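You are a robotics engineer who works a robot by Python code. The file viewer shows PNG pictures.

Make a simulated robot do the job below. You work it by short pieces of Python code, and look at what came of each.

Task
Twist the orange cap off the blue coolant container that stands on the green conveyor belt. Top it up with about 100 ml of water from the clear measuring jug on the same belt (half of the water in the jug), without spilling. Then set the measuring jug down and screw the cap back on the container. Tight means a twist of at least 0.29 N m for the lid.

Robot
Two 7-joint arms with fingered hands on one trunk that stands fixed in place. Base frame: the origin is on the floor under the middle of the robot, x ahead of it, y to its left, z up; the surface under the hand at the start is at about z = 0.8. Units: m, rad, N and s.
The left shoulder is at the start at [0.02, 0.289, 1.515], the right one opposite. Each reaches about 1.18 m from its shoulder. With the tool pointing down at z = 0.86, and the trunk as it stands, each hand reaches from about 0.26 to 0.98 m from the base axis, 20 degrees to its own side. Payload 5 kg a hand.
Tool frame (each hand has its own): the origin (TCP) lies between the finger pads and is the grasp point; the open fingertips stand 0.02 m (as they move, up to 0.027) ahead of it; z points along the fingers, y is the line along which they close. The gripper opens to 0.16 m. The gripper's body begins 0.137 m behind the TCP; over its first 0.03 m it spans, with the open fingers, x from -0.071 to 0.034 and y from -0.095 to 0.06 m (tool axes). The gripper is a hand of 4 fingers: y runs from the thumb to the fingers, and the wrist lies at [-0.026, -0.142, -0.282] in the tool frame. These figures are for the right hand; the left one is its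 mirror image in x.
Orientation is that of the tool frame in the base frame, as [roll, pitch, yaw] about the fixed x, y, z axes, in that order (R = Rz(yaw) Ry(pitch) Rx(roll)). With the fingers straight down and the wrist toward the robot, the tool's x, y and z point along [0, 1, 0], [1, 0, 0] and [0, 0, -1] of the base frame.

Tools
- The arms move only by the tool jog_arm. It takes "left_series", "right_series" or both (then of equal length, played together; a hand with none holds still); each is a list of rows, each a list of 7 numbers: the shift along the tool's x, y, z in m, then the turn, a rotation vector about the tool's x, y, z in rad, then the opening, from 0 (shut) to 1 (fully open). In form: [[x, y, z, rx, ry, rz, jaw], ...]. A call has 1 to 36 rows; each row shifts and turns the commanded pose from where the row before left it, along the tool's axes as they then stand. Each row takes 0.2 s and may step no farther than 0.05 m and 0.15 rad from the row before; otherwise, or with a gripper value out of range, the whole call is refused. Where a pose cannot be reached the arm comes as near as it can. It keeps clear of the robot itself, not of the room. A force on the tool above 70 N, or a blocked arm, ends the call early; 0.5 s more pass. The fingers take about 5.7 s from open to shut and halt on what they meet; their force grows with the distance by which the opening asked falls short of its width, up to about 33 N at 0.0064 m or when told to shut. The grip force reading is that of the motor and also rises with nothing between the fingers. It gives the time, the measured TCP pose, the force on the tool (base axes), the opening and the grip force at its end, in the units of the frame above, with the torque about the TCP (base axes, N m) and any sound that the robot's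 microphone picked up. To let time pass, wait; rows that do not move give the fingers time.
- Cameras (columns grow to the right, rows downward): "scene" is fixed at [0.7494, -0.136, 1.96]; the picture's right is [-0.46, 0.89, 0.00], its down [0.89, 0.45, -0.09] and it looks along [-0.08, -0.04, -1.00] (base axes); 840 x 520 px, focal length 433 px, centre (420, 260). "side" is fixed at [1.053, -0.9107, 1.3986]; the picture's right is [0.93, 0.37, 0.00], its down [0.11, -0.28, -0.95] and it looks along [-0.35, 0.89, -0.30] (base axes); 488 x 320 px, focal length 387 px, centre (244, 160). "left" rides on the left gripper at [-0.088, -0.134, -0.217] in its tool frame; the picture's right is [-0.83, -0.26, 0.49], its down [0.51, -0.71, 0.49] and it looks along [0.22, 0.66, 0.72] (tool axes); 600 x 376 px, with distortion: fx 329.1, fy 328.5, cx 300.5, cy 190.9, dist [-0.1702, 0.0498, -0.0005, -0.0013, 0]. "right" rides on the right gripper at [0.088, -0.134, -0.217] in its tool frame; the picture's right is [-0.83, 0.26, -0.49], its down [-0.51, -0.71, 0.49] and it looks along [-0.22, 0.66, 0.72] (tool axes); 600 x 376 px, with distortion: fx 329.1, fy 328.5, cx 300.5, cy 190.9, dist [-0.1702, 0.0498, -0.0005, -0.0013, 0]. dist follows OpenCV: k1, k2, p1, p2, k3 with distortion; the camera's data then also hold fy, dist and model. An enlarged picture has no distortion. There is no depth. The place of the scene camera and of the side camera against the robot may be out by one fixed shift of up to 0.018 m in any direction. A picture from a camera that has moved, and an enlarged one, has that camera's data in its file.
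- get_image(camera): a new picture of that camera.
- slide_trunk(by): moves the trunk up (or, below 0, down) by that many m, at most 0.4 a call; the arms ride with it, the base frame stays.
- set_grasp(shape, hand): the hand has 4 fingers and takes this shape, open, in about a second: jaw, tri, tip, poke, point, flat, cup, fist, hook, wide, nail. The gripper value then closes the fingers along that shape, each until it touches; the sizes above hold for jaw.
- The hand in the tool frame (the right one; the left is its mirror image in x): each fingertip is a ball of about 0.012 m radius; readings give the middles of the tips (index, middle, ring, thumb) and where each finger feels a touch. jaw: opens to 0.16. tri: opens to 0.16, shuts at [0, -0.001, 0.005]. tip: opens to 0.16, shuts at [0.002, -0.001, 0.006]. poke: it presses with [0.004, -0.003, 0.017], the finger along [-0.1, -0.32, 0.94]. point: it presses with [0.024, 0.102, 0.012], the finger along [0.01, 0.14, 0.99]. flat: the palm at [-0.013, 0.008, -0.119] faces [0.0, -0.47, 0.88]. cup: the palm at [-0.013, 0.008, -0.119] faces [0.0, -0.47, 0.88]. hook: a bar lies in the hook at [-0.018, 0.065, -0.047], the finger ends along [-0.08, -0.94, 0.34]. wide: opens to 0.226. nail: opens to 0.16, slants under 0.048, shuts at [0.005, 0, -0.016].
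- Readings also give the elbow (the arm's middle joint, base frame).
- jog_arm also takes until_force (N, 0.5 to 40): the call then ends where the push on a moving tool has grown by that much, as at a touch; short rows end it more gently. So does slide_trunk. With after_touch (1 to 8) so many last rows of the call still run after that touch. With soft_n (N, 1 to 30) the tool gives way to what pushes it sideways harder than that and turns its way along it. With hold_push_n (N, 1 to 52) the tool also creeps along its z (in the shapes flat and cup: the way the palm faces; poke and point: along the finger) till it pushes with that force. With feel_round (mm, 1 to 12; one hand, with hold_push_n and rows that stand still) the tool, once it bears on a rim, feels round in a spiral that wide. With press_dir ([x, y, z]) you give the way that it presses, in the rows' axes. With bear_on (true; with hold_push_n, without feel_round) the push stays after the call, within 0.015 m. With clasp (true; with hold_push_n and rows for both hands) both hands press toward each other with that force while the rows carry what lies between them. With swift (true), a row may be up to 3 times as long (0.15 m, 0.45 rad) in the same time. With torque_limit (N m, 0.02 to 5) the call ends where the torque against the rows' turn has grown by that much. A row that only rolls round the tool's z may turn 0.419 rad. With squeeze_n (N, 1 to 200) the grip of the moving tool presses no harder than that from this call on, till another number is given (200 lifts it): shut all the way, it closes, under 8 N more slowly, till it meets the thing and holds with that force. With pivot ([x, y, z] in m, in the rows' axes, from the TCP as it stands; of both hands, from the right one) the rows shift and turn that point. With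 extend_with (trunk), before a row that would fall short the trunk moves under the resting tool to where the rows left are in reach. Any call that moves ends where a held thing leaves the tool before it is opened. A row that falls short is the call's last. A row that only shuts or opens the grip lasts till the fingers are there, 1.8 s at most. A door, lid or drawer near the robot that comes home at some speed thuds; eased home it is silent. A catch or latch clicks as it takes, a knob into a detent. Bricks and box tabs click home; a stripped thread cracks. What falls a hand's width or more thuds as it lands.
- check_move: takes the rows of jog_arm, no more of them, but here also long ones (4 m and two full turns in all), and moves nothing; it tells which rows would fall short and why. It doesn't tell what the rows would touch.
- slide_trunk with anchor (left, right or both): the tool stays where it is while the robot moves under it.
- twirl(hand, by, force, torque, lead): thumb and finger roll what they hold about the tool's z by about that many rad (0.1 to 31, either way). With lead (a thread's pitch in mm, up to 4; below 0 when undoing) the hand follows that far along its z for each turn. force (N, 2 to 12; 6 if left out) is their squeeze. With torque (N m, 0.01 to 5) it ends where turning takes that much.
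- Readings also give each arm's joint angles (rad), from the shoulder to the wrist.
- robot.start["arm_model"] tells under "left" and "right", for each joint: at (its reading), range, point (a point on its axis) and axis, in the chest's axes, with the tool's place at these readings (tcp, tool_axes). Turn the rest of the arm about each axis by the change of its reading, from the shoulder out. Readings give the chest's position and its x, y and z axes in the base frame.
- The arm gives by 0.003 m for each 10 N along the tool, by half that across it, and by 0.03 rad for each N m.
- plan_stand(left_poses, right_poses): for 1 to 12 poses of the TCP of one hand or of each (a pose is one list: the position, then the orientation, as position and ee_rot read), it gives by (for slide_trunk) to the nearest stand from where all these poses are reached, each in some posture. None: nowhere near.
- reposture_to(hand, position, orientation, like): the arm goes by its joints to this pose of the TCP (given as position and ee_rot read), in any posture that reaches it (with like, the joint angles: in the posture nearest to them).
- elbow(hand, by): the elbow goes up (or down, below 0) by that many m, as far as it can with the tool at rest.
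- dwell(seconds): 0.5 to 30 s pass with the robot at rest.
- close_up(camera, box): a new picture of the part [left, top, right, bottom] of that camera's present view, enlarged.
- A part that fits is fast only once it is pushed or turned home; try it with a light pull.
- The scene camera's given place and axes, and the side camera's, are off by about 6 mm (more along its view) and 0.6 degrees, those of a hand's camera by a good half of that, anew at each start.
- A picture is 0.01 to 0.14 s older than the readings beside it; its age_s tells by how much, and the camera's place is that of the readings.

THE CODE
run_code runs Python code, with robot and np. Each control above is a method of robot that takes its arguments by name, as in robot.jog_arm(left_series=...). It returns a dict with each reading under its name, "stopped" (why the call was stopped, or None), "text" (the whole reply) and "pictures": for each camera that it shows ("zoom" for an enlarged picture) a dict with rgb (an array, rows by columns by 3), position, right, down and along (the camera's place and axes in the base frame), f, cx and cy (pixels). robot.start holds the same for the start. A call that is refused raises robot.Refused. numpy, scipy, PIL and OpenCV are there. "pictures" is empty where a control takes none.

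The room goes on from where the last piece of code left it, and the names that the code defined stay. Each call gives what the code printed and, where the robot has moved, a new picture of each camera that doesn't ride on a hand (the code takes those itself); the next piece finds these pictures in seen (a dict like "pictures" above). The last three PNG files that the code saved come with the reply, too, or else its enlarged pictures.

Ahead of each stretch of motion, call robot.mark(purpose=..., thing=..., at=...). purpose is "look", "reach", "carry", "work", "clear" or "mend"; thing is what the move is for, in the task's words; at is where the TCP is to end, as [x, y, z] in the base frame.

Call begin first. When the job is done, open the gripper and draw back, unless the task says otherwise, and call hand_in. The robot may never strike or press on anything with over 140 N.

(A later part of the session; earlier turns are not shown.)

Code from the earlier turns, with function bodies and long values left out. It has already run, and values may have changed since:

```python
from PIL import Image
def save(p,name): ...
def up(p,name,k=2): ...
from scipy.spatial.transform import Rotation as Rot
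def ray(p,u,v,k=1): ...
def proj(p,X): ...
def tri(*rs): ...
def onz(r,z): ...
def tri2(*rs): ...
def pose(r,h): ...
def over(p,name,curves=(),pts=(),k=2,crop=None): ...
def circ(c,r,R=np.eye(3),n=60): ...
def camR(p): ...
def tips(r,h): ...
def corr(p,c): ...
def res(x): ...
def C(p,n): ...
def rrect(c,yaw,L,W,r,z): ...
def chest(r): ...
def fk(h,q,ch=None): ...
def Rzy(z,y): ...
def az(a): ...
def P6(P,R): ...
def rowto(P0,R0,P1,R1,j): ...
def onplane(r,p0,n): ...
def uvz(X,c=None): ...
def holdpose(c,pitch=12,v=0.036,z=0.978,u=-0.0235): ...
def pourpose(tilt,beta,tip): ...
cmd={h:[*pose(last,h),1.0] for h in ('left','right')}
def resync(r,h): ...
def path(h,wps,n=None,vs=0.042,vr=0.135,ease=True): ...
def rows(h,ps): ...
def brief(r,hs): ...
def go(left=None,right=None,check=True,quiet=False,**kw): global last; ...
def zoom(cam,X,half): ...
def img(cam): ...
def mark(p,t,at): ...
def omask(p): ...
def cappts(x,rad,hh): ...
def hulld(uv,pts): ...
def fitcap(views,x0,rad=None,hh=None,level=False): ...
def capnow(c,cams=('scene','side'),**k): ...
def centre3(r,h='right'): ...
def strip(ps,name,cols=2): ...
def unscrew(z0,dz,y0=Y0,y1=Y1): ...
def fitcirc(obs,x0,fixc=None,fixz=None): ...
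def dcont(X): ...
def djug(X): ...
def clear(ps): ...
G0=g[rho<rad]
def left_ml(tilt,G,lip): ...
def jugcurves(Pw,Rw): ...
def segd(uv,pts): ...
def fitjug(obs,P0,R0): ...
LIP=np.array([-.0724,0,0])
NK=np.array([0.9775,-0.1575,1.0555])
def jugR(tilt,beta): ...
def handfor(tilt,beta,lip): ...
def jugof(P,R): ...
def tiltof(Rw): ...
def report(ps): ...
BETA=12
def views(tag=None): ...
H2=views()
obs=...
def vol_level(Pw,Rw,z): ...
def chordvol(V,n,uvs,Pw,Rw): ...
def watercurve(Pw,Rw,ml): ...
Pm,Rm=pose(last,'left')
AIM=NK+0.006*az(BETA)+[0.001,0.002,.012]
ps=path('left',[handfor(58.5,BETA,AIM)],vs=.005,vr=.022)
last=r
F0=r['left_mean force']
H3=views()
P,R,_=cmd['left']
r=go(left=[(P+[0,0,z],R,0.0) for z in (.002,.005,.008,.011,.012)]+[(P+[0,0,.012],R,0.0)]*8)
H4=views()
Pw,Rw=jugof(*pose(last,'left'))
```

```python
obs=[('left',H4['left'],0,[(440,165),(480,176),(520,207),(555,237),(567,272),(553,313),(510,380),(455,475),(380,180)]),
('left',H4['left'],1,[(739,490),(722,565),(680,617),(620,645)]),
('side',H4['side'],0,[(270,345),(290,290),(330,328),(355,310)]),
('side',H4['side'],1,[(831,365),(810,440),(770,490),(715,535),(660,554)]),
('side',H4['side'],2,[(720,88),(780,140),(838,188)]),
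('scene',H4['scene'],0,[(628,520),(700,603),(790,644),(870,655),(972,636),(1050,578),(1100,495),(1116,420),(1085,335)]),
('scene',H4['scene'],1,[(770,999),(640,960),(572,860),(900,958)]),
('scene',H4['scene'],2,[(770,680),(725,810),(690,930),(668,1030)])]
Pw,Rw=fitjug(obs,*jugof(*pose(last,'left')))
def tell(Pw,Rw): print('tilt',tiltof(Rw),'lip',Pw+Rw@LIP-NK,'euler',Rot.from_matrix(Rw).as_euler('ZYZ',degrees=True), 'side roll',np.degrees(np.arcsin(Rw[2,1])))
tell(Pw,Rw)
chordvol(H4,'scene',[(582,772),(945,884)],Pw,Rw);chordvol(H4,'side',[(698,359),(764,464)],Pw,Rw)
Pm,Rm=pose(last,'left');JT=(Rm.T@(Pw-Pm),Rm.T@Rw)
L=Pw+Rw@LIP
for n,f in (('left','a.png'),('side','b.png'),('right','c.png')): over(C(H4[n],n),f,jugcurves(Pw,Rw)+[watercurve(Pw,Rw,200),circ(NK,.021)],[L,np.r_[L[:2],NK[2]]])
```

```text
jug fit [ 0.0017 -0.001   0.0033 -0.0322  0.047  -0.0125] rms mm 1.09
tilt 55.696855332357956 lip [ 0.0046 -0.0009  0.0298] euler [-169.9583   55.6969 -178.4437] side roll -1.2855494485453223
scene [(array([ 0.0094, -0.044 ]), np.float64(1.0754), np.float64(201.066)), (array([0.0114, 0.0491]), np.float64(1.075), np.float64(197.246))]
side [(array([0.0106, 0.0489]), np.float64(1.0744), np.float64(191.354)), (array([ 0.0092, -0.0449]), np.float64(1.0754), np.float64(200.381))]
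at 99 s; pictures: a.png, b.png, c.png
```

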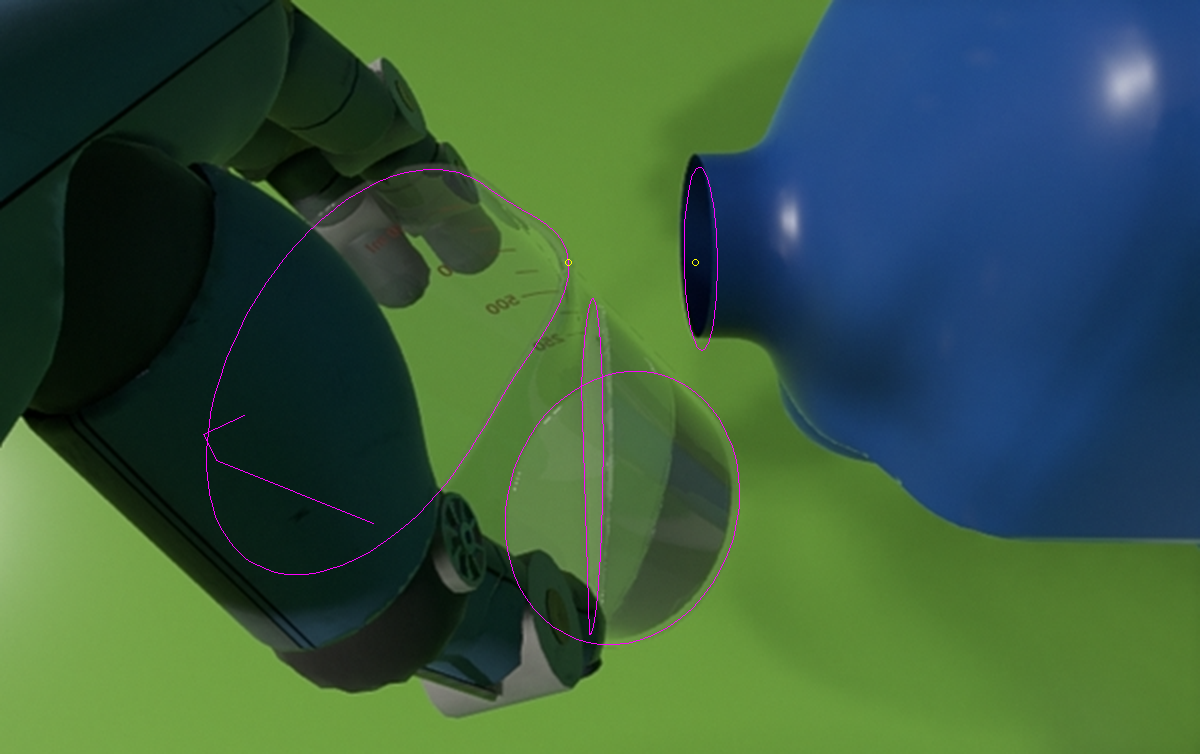

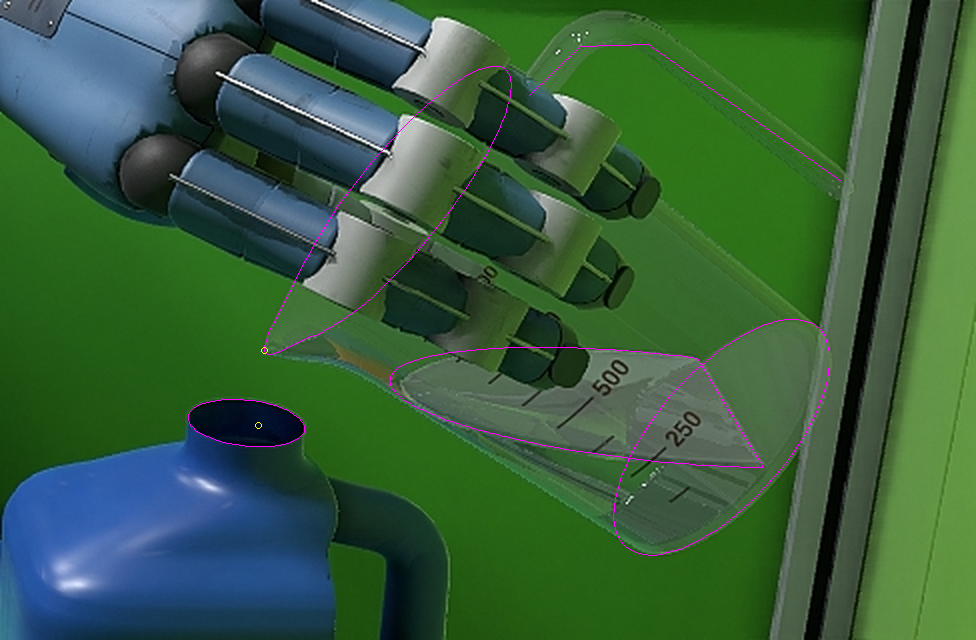

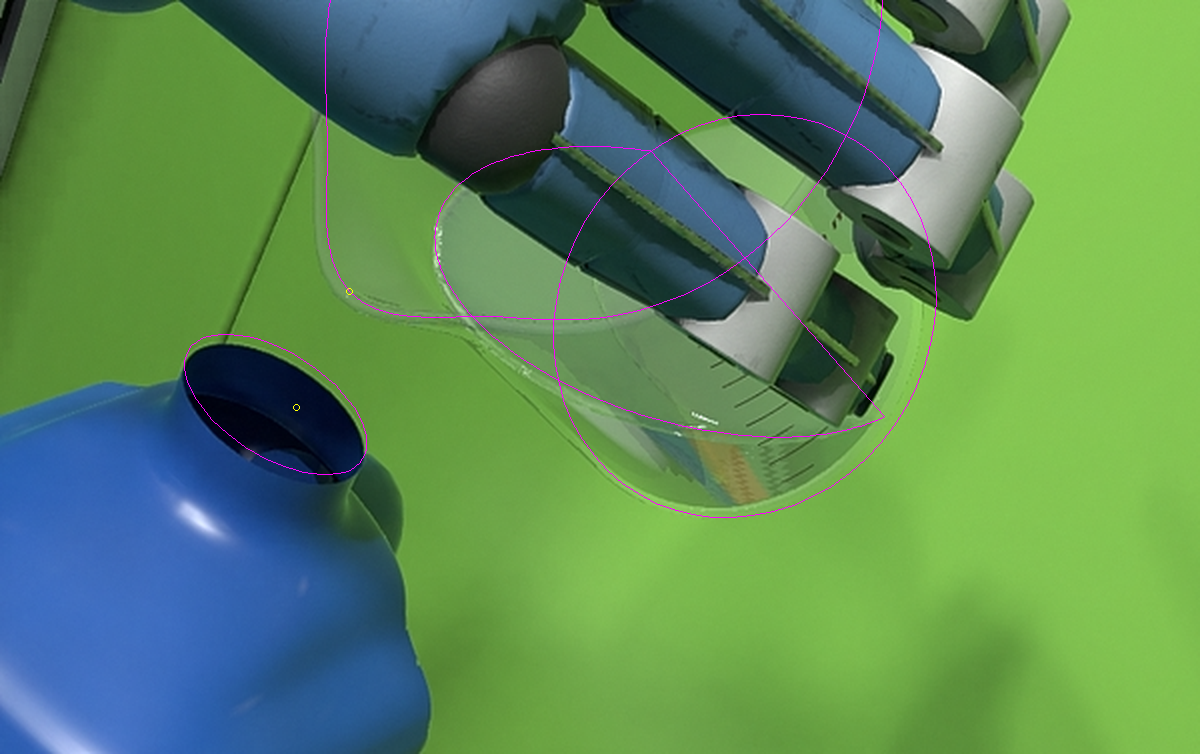

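```python
AIM=NK+[0.007,0.002,.0258];BETA=11
mark('work','water from the clear measuring jug',handfor(70,BETA,AIM)[0])
def tiltto(t,step=0.6,still=5,mls=(200,150,100)):
    global H,Pw,Rw
    t0=tiltof(jugof(*cmd['left'][:2])[1])
    ps=path('left',[handfor(t,BETA,AIM)],n=max(2,int(round(abs(t-t0)/step))))
    r=go(left=ps+[ps[-1]]*still)
    show(mls)
def show(mls):
    global H,Pw,Rw
    H=views();Pw,Rw=jugof(*pose(last,'left'))
    over(C(H['side'],'side'),'a.png',jugcurves(Pw,Rw)[1:2]+[watercurve(Pw,Rw,m) for m in mls]);over(C(H['scene'],'scene'),'b.png',jugcurves(Pw,Rw)[:2]+[watercurve(Pw,Rw,m) for m in mls],crop=(450,100,1250,1040))
    strip([zoom('left',NK+[0.01,0,.015],.04),zoom('right',NK+[0.01,0,.015],.045)],'c.png')
tiltto(64,mls=(200,150))
```

```text
t 102.7 stopped: None {"left joints allow a turn about the tool's z of": [0.873, -1.047]} chest z 1.3121
left P [ 1.0511 -0.1423  1.1171] err [-0.0013 -0.0028  0.0014] rot err [ 0.0041 -0.0073 -0.0022]
   {'force': [-0.7, 0.1, -3.5], 'mean force': [-0.11, 0.17, -3.48], 'wrist_torque': [-0.03, 0.15, 0.03], 'finger_gap': 0.1076, 'grip_force': 29.8, 'fingertips': [[-0.0109, 0.0652, 0.0069], [0.0189, 0.0672, 0.0057], [0.0484, 0.0623, 0.0], [-0.0007, -0.0645, 0.0045]], 'touch': [[-0.0088, 0.0554, 0.0064], [0.0162, 0.058, 0.0041], None, [0.001, -0.0538, 0.0066]], 'joint angles': [1.845, -0.276, 0.38, 0.895, -0.19, 0.532, -1.299], 'elbow': [0.4403, 0.1568, 1.3977]}
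lip rel mouth [ 0.0059 -0.0005  0.0266] tilt 64.45634697409895
at 105 s; pictures: scene, side, a.png, b.png, c.png
```

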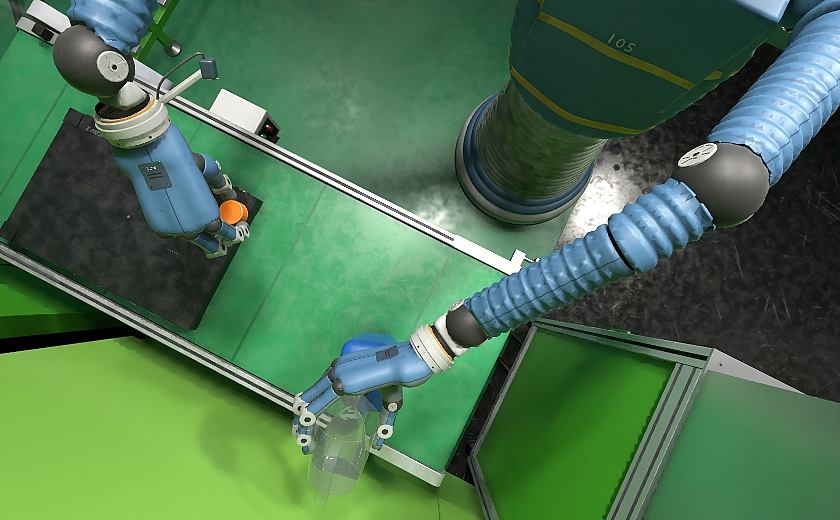

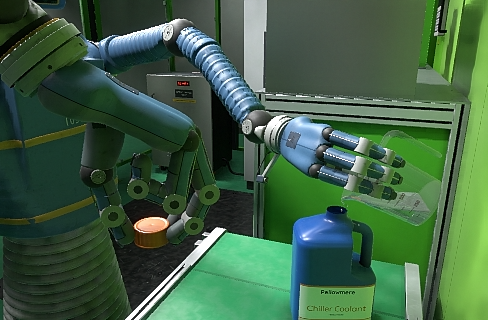

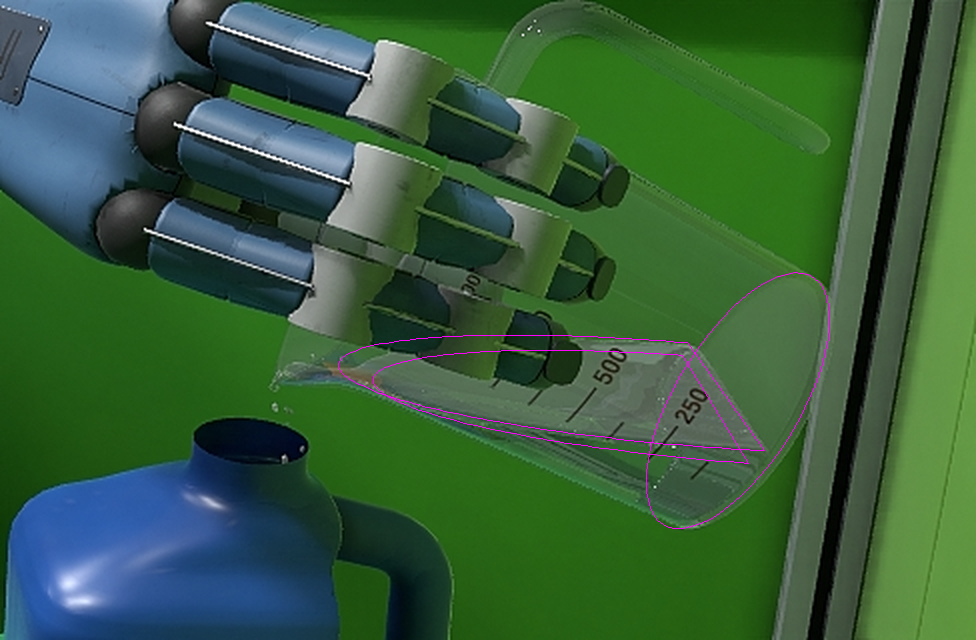

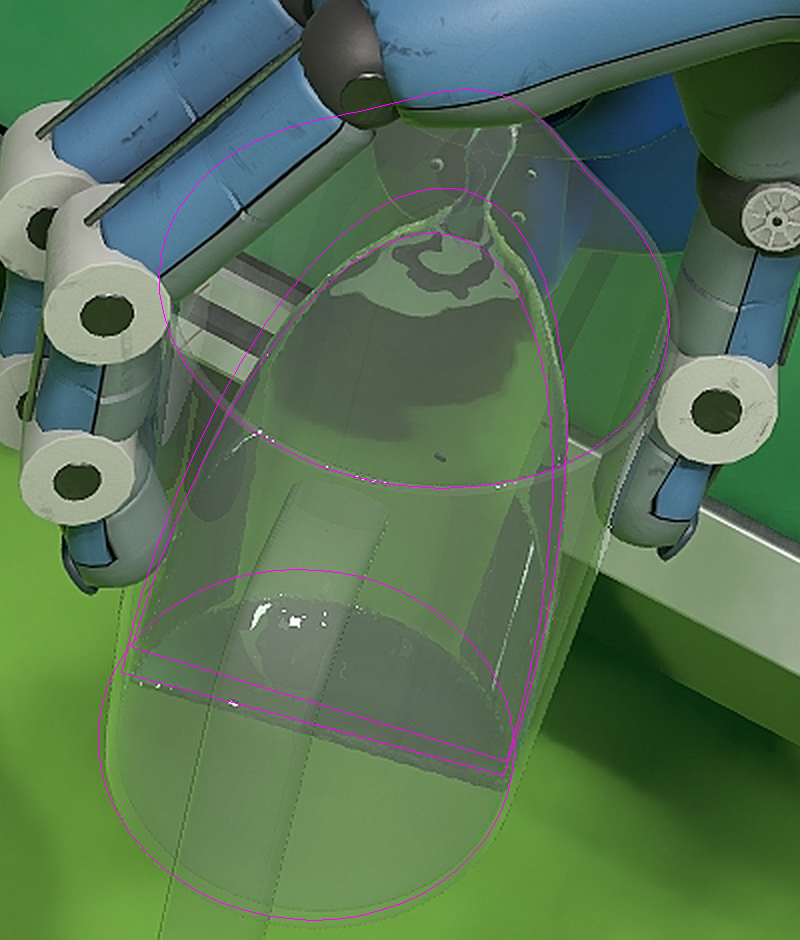

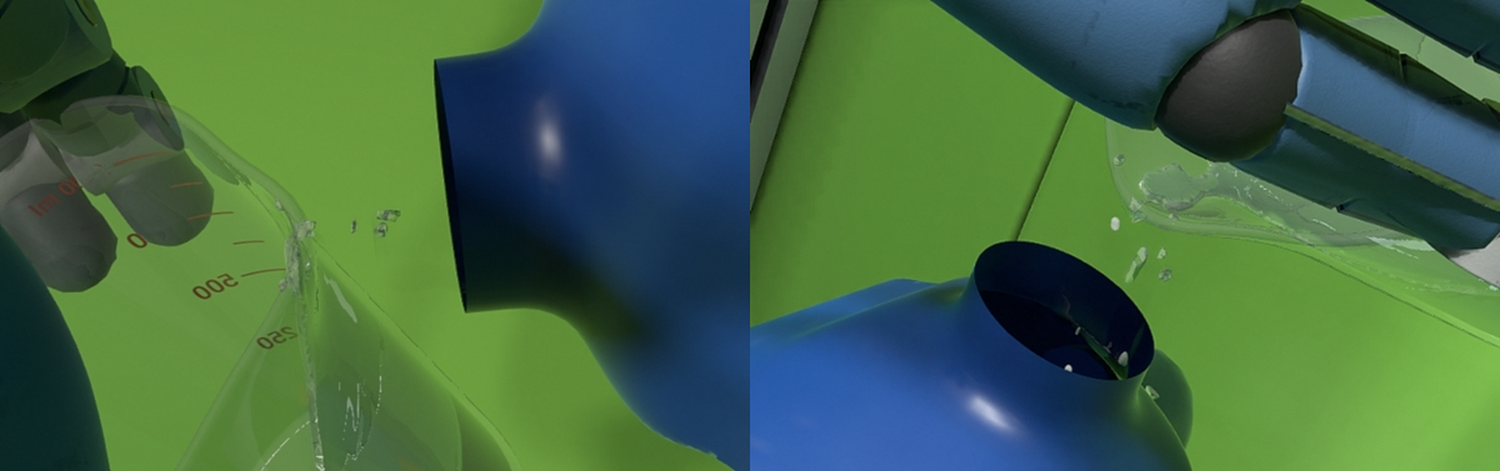

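```python
AIM=NK+[-0.0015,0.0005,.0258]
ps=[handfor(64,BETA,AIM+[.005,0,0]),handfor(64,BETA,AIM+[.002,0,0])]+[handfor(t,BETA,AIM) for t in (64.2,64.6,65.1,65.6,66.1,66.5,66.5,66.5)]
r=go(left=ps,check=False)
def quick():
    a=robot.close_up(camera='side',box=[317,187,362,227])['pictures']['zoom']
    b=zoom('right',NK+[0.005,0,.012],.045);c=zoom('left',NK+[0.005,0,.012],.04)
    Image.fromarray(a['rgb']).resize((600,377)).save('t.png');a2={'rgb':np.array(Image.open('t.png'))[:b['rgb'].shape[0]]}
    return [a2,b,c]
Q=quick()
show((200,150,100));strip(Q,'c.png')
```

```text
t 111.2 stopped: None {"left joints allow a turn about the tool's z of": [1.047, -1.047]} chest z 1.3119
left P [ 1.0406 -0.1443  1.1208] err [-0.0018 -0.003   0.0021] rot err [ 0.0016 -0.0027 -0.0015]
   {'force': [-0.5, 0.2, -3.9], 'mean force': [-0.15, 0.41, -3.18], 'wrist_torque': [-0.03, 0.09, -0.01], 'finger_gap': 0.1077, 'grip_force': 30.5, 'fingertips': [[-0.0101, 0.0652, 0.007], [0.0189, 0.0672, 0.0057], [0.0484, 0.0623, 0.0], [-0.0001, -0.064, 0.005]], 'touch': [[-0.0085, 0.0568, 0.0051], [0.0159, 0.0578, 0.0043], None, [0.0013, -0.0536, 0.0054]], 'joint angles': [1.847, -0.25, 0.438, 0.953, -0.19, 0.604, -1.391], 'elbow': [0.4413, 0.1651, 1.3978]}
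lip rel mouth [-0.0032 -0.0024  0.0277] tilt 66.67135381723386
at 114 s; pictures: scene, side, a.png, b.png, c.png
```

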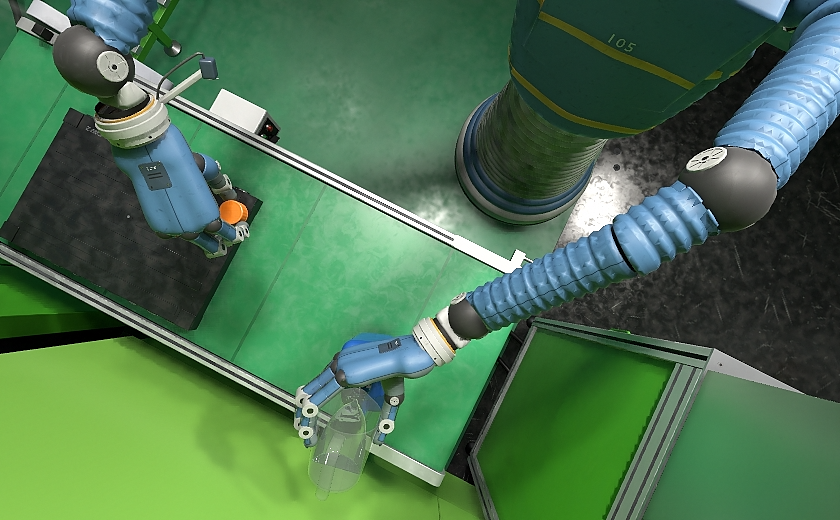

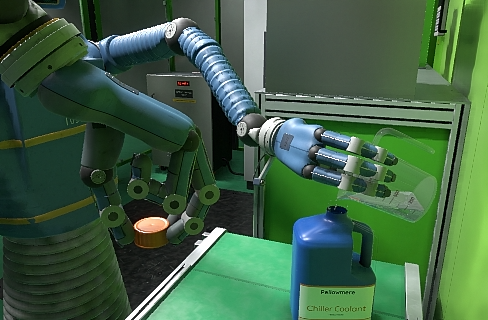

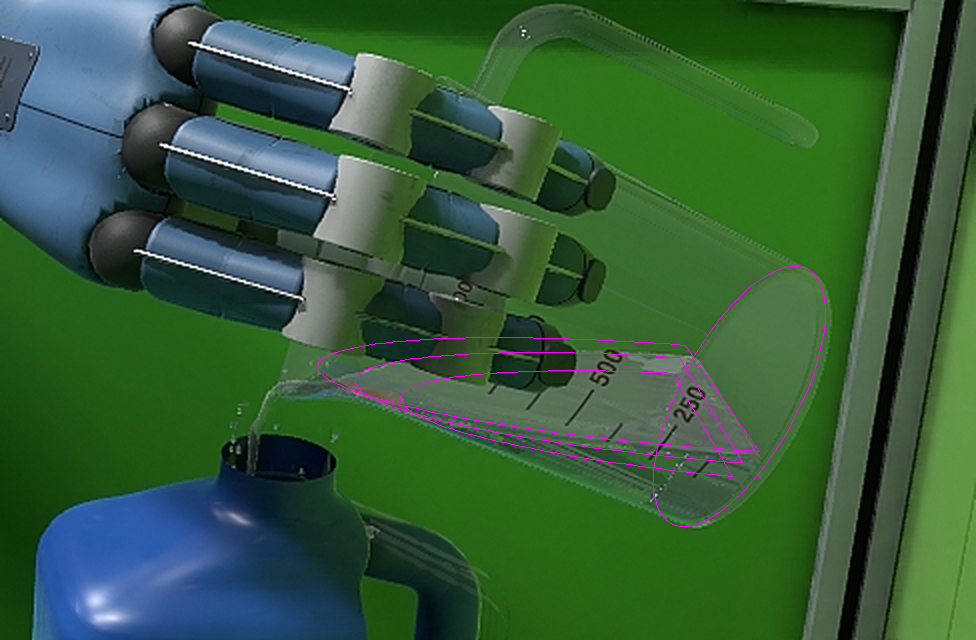

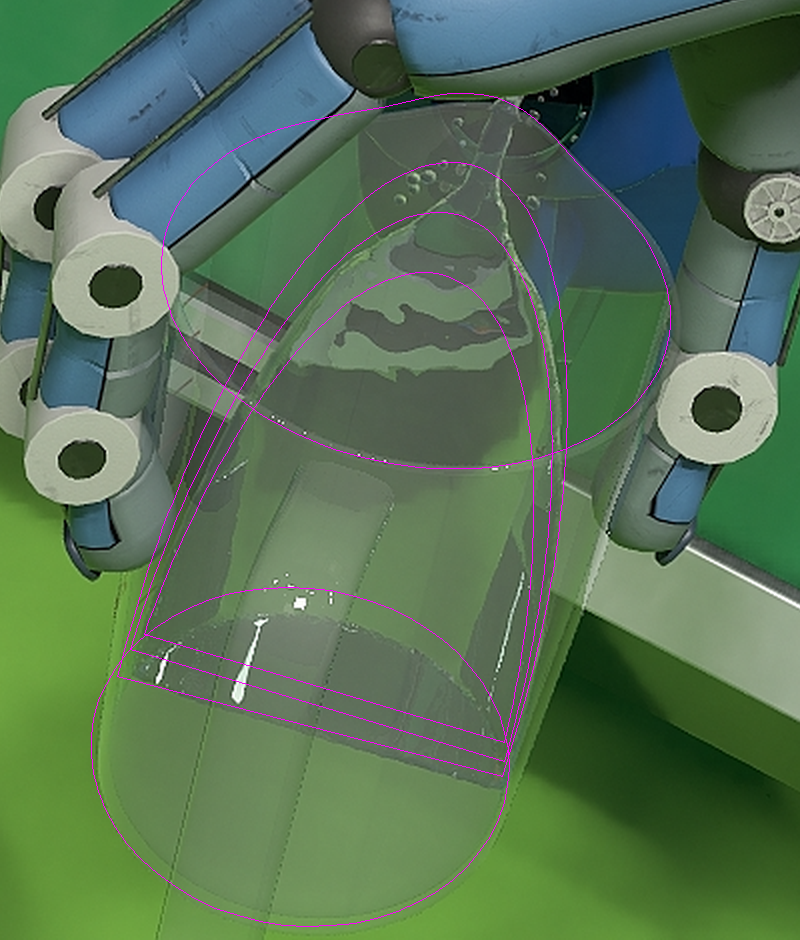

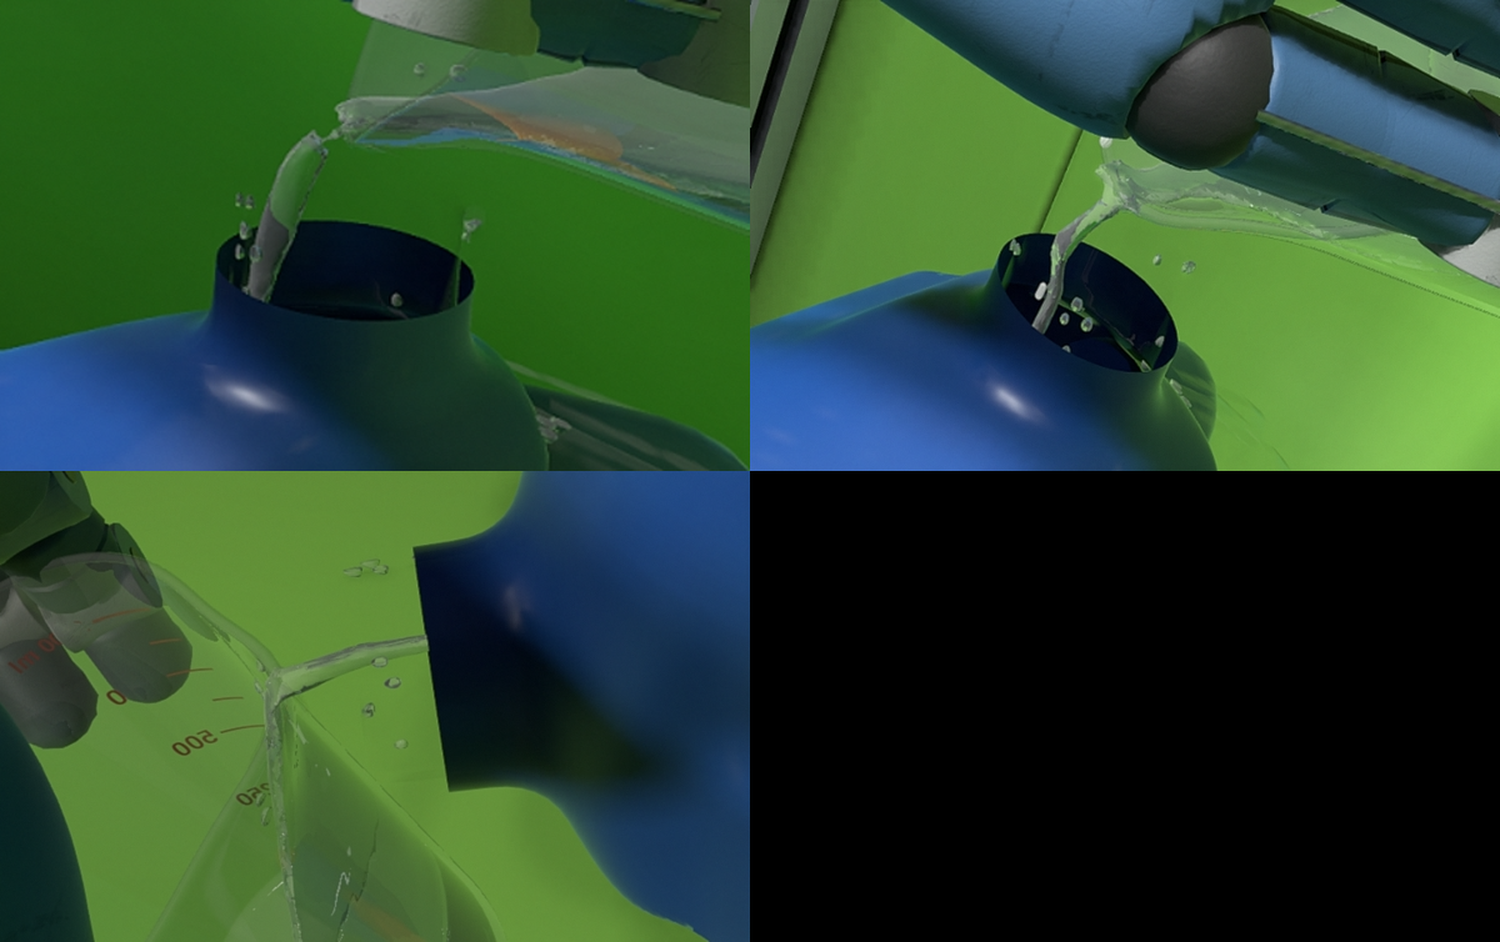

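```python
A1=AIM+[0.0035,0.002,-0.001];A2=AIM+[0.0012,0.002,-0.001]
ps=[handfor(t,BETA,AIM+(A1-AIM)*min(1,(i+1)/7)) for i,t in enumerate(np.linspace(66.9,71.6,19))]
ps+=[handfor(71.6,BETA,A1+(A2-A1)*(i+1)/9) for i in range(9)]
ps+=[handfor(t,BETA,A2+[0,0,z]) for t,z in ((70.5,0),(68.3,0),(65.5,.001),(62.7,.002),(60,.003),(58,.005),(56.6,.006),(56,.007))]
r=go(left=ps,check=False)
r=robot.dwell(seconds=3);last=r;print(r['left_mean force'])
show((120,100,80))
```

```text
t 125.7 stopped: None {"left joints allow a turn about the tool's z of": [0.698, -1.222]} chest z 1.3119
left P [ 1.0497 -0.1413  1.1144] err [ 0.0006 -0.0031  0.0027] rot err [ 0.0032 -0.007  -0.0063]
   {'force': [0.9, 0.3, -2.6], 'wrist_torque': [0.0, 0.1, 0.03], 'finger_gap': 0.1076, 'grip_force': 30.0, 'fingertips': [[-0.0101, 0.0652, 0.007], [0.0189, 0.0672, 0.0057], [0.0484, 0.0623, 0.0], [-0.0001, -0.064, 0.005]], 'touch': [[-0.0084, 0.0563, 0.0042], [0.0164, 0.0583, 0.0046], None, [0.0008, -0.0542, 0.0058]], 'joint angles': [1.859, -0.229, 0.473, 0.873, -0.201, 0.361, -1.295], 'elbow': [0.443, 0.1732, 1.4091]}
[0.05, 0.07, -2.71]
lip rel mouth [ 0.0003 -0.0002  0.034 ] tilt 56.4885362639688
at 129 s; pictures: scene, side, a.png, b.png, c.png
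```

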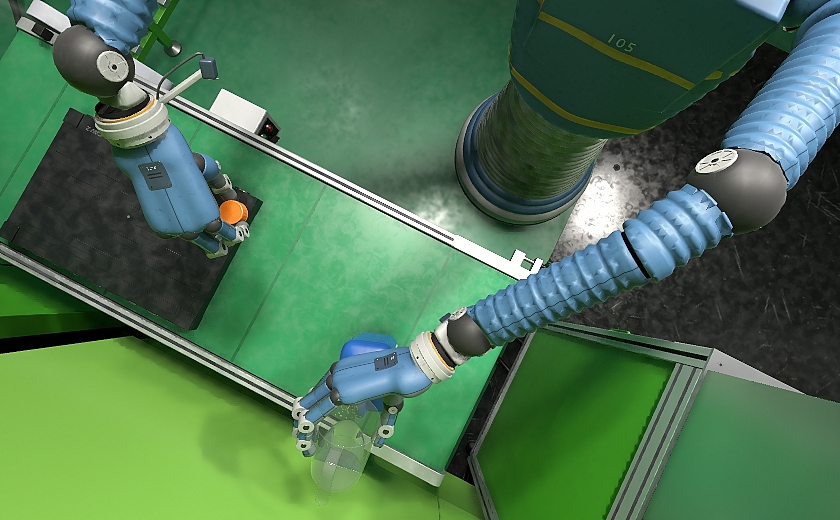

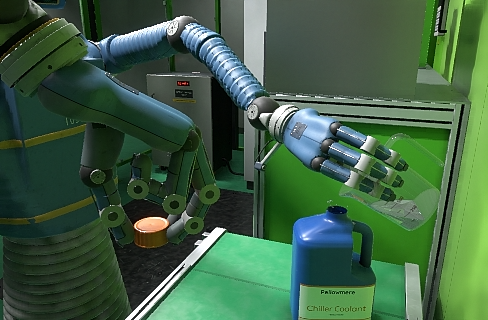

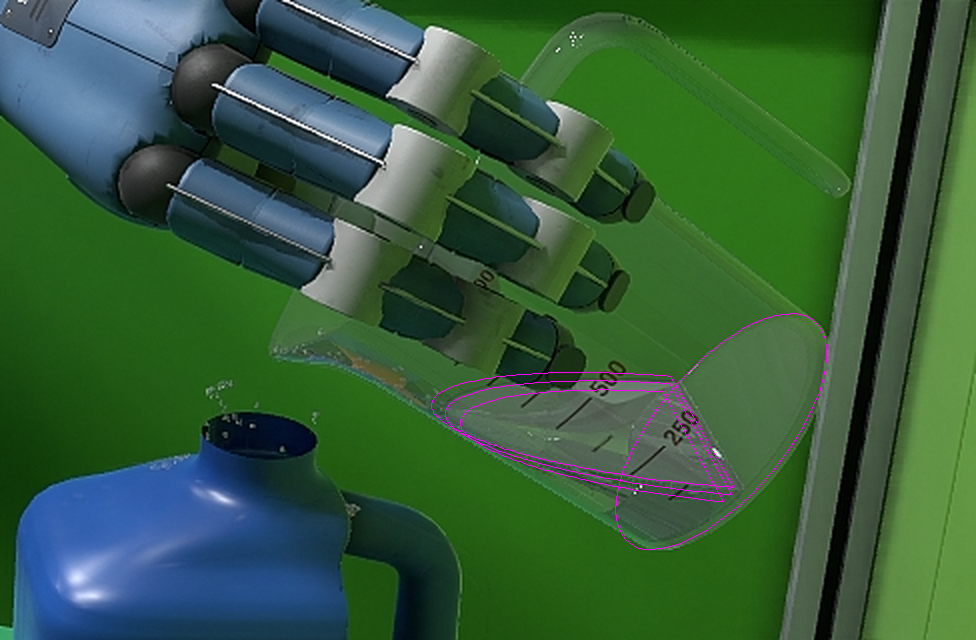

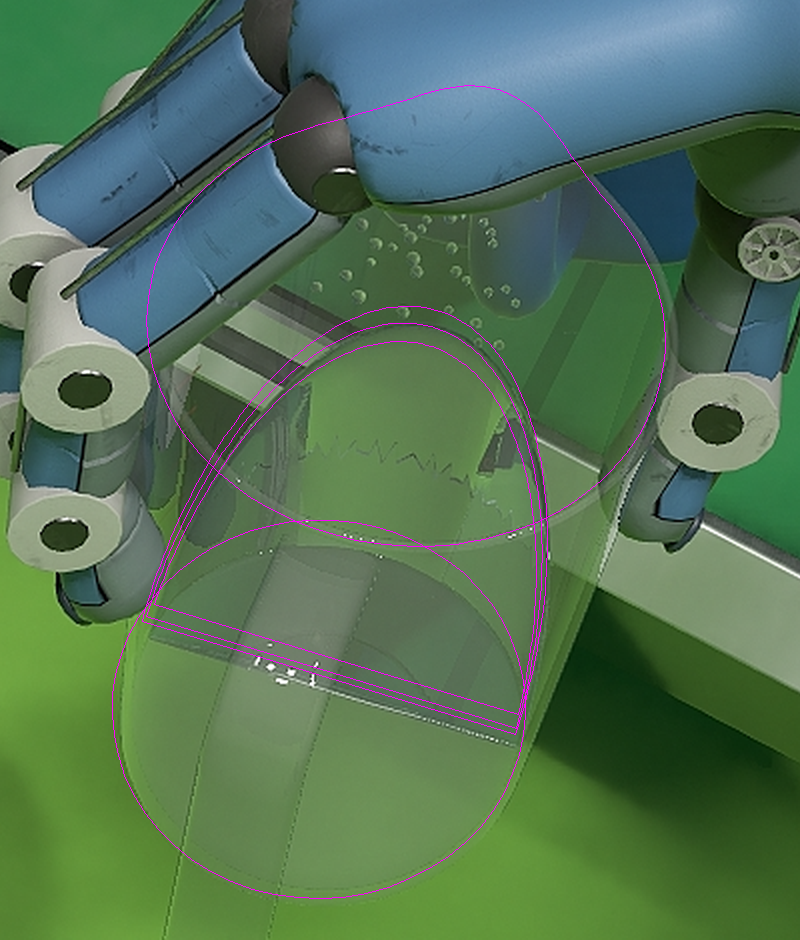

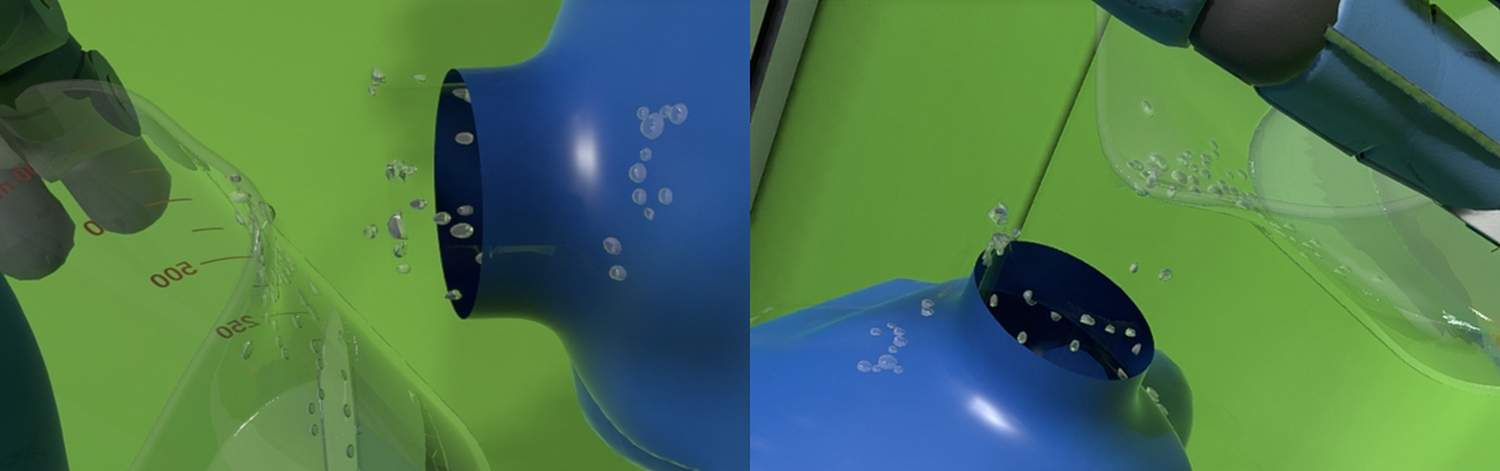

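```python
H5=H
up(H5['side'],'a.png');up(H5['scene'],'b.png');up(H5['left'],'c.png')
```

```text
at 129 s; pictures: a.png, b.png, c.png
```

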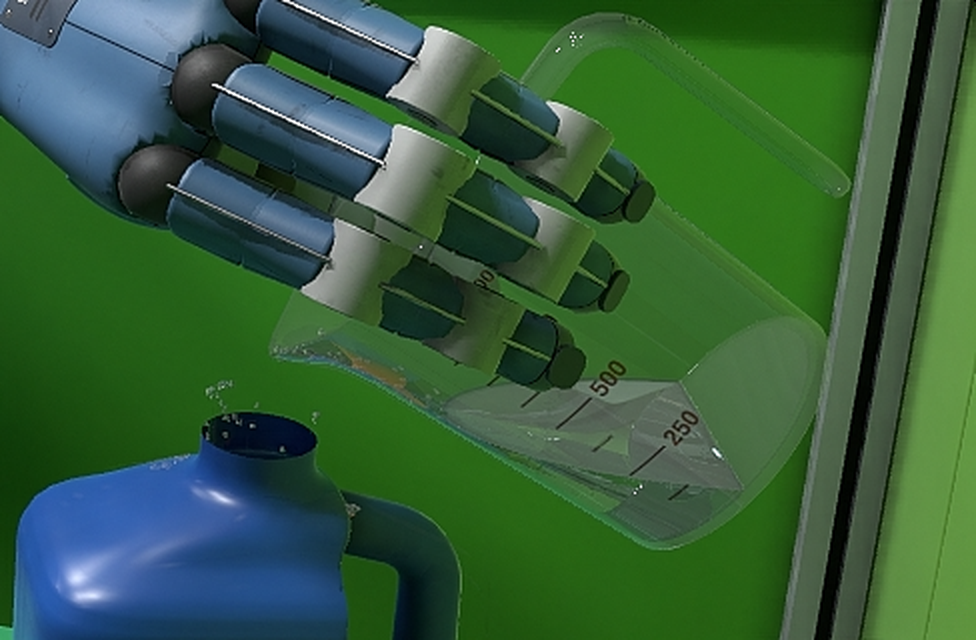

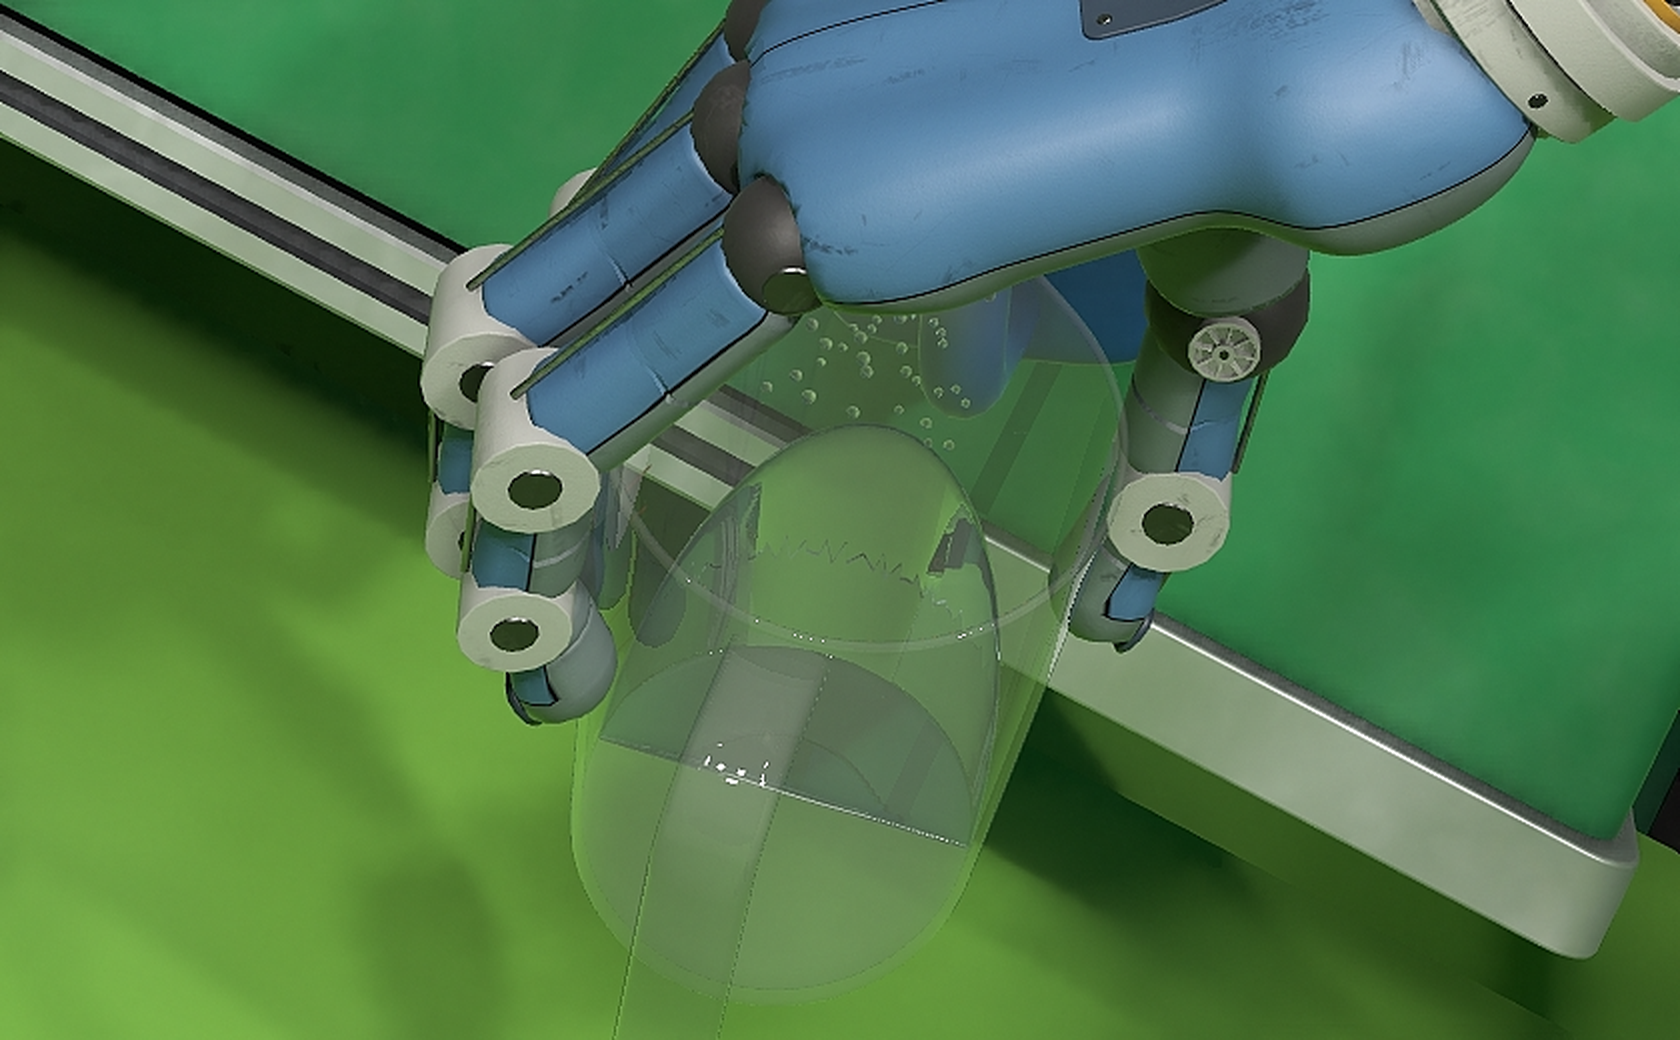

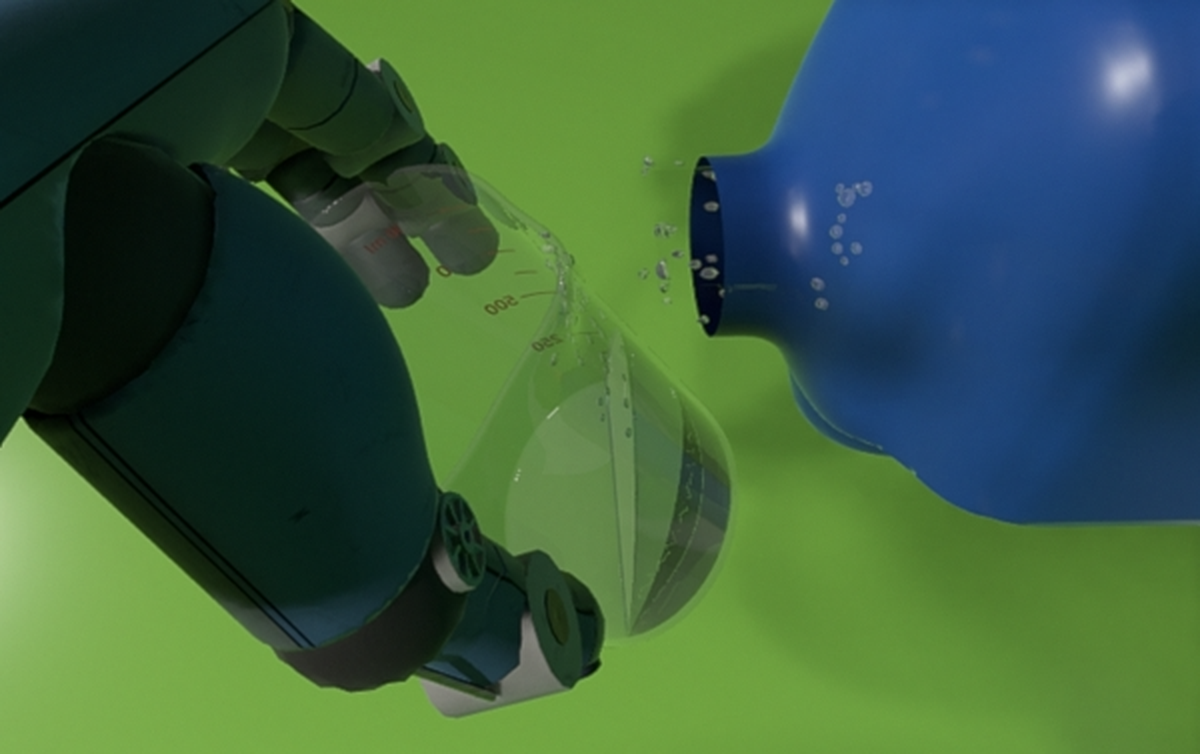

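```python
obs5=[('left',H5['left'],0,[(440,165),(480,176),(520,207),(555,237),(567,272),(553,313),(510,380),(455,475),(380,180)]),
('left',H5['left'],1,[(738,490),(721,565),(679,617),(620,645)]),
('side',H5['side'],0,[(271,347),(291,292),(330,330),(355,312)]),
('side',H5['side'],1,[(828,360),(809,435),(770,487),(715,532),(662,550)]),
('side',H5['side'],2,[(720,88),(780,138),(838,186)]),
('scene',H5['scene'],0,[(632,515),(688,582),(800,636),(880,647),(962,636),(1055,580),(1105,500),(1122,420),(1090,335)]),
('scene',H5['scene'],1,[(770,1005),(645,962),(577,860),(905,964)]),
('scene',H5['scene'],2,[(775,670),(725,810),(690,930),(668,1030)])]
P5,R5=fitjug(obs5,*jugof(*pose(last,'left')));tell(P5,R5)
P4,R4=jugof(*pose(H4['r'],'left'))
def wvol(V,Pw,Rw,obs):
    for n,uv in obs:
        q=C(V[n],n);ml=np.arange(80,230,5);e=[np.sqrt(np.mean(segd(proj(q,WC[m]),np.array(uv)/2)**2)) for m in ml];print('  ',n,ml[np.argmin(e)],round(min(e),2))
WC={m:watercurve(P4,R4,m) for m in range(80,230,5)};print('before')
wvol(H4,P4,R4,[('side',[(402,387),(440,360),(620,351),(680,356),(500,437),(600,455),(700,463)]),('scene',[(862,373),(790,397),(716,455),(950,412),(1003,520),(655,550),(1008,640)]),('left',[(600,307),(583,400),(612,420),(608,520),(590,520)])])
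WC={m:watercurve(P5,R5,m) for m in range(80,230,5)};print('now')
wvol(H5,P5,R5,[('side',[(443,411),(480,388),(620,379),(670,380),(500,450),(600,475),(700,487)]),('scene',[(865,425),(790,448),(720,502),(940,462),(990,560),(660,595),(998,660)]),('left',[(615,338),(608,400),(633,420),(636,520),(618,520)])])
chordvol(H5,'scene',[(600,738),(968,846)],P5,R5);chordvol(H5,'side',[(679,381),(742,489)],P5,R5)
# pose-independent: length of the wetted wedge seen from above
for V,Pw_,Rw_,a,b,c,z in ((H4,P4,R4,(880,374),(582,772),(945,884),1.075),(H5,P5,R5,(882,427),(600,738),(968,846),1.069)):
    q=C(V['scene'],'scene');A,B,Cc=[onz(ray(q,*p,2),z) for p in (a,b,c)];Ln=np.linalg.norm(np.cross(A-B,Cc-B))/np.linalg.norm(Cc-B)
    d=Rw_[:,2]*[1,1,0];d/=np.linalg.norm(d);ms=np.arange(80,230,10);Ls=[np.ptp(watercurve(Pw_,Rw_,m)@d) for m in ms];print(Ln,np.interp(Ln,Ls,ms))
```

```text
jug fit [ 0.0001  0.0006 -0.0005 -0.0071 -0.0055 -0.0032] rms mm 1.15
tilt 56.72511740682459 lip [0.0006 0.     0.0334] euler [-169.917    56.7251 -179.4634] side roll -0.4486063514766109
before
   side 190 1.72
   scene 170 3.55
   left 185 1.13
now
   side 105 0.89
   scene 100 3.47
   left 110 0.84
scene [(array([-0.001 , -0.0449]), np.float64(1.0726), np.float64(128.185)), (array([-0.0019,  0.0503]), np.float64(1.0711), np.float64(116.877))]
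side [(array([-0.002 ,  0.0465]), np.float64(1.071), np.float64(116.45)), (array([-0.002 , -0.0492]), np.float64(1.0718), np.float64(122.101))]
0.11156948329847358 185.39433875577618
0.09135666044662843 110.4775841521759
at 129 s; pictures: none, as the robot has not moved
```

```python
A1=AIM+[0.0045,0.002,-0.002];A2=AIM+[0.002,0.002,-0.002]
r=go(left=path('left',[handfor(68.5,BETA,A2)],n=11),quiet=True)
ps=[handfor(t,BETA,A2+(A1-A2)*np.clip((t-71)/1.8,0,1)) for t in np.r_[69,69.5,np.linspace(70,73.5,15)]]
ps+=[handfor(73.5,BETA,A1+(A2-A1)*(i+1)/10) for i in range(10)]
ps+=[handfor(t,BETA,A2+[0,0,z]) for t,z in ((72.3,0),(70,0),(67,.001),(64,.002),(61.3,.003),(59,.005),(57.3,.007),(56.4,.008),(56,.008))]
r=go(left=ps,check=False)
r=robot.dwell(seconds=3);last=r;print(r['left_mean force'])
show((100,));H6=H;up(H6['side'],'a.png');up(H6['scene'],'b.png')
```

```text
t 139.2 stopped: None {"left joints allow a turn about the tool's z of": [0.698, -1.222]} chest z 1.3122
left P [ 1.0509 -0.1403  1.1148] err [ 0.001  -0.0021  0.0031] rot err [ 0.0013 -0.0101 -0.0093]
   {'force': [0.4, -0.5, -2.9], 'wrist_torque': [-0.04, 0.05, 0.02], 'finger_gap': 0.1079, 'grip_force': 30.2, 'fingertips': [[-0.0104, 0.065, 0.0074], [0.019, 0.068, 0.0059], [0.0484, 0.0623, 0.0], [-0.0015, -0.0643, 0.0048]], 'touch': [[-0.0085, 0.0569, 0.0046], [0.0159, 0.0583, 0.0038], None, [0.001, -0.0535, 0.0057]], 'joint angles': [1.843, -0.209, 0.524, 0.867, -0.192, 0.358, -1.36], 'elbow': [0.4458, 0.1773, 1.4027]}
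[0.0, 0.32, -2.36]
lip rel mouth [0.0017 0.0012 0.0339] tilt 56.58332981004824
at 142 s; pictures: scene, side, c.png, a.png, b.png
```

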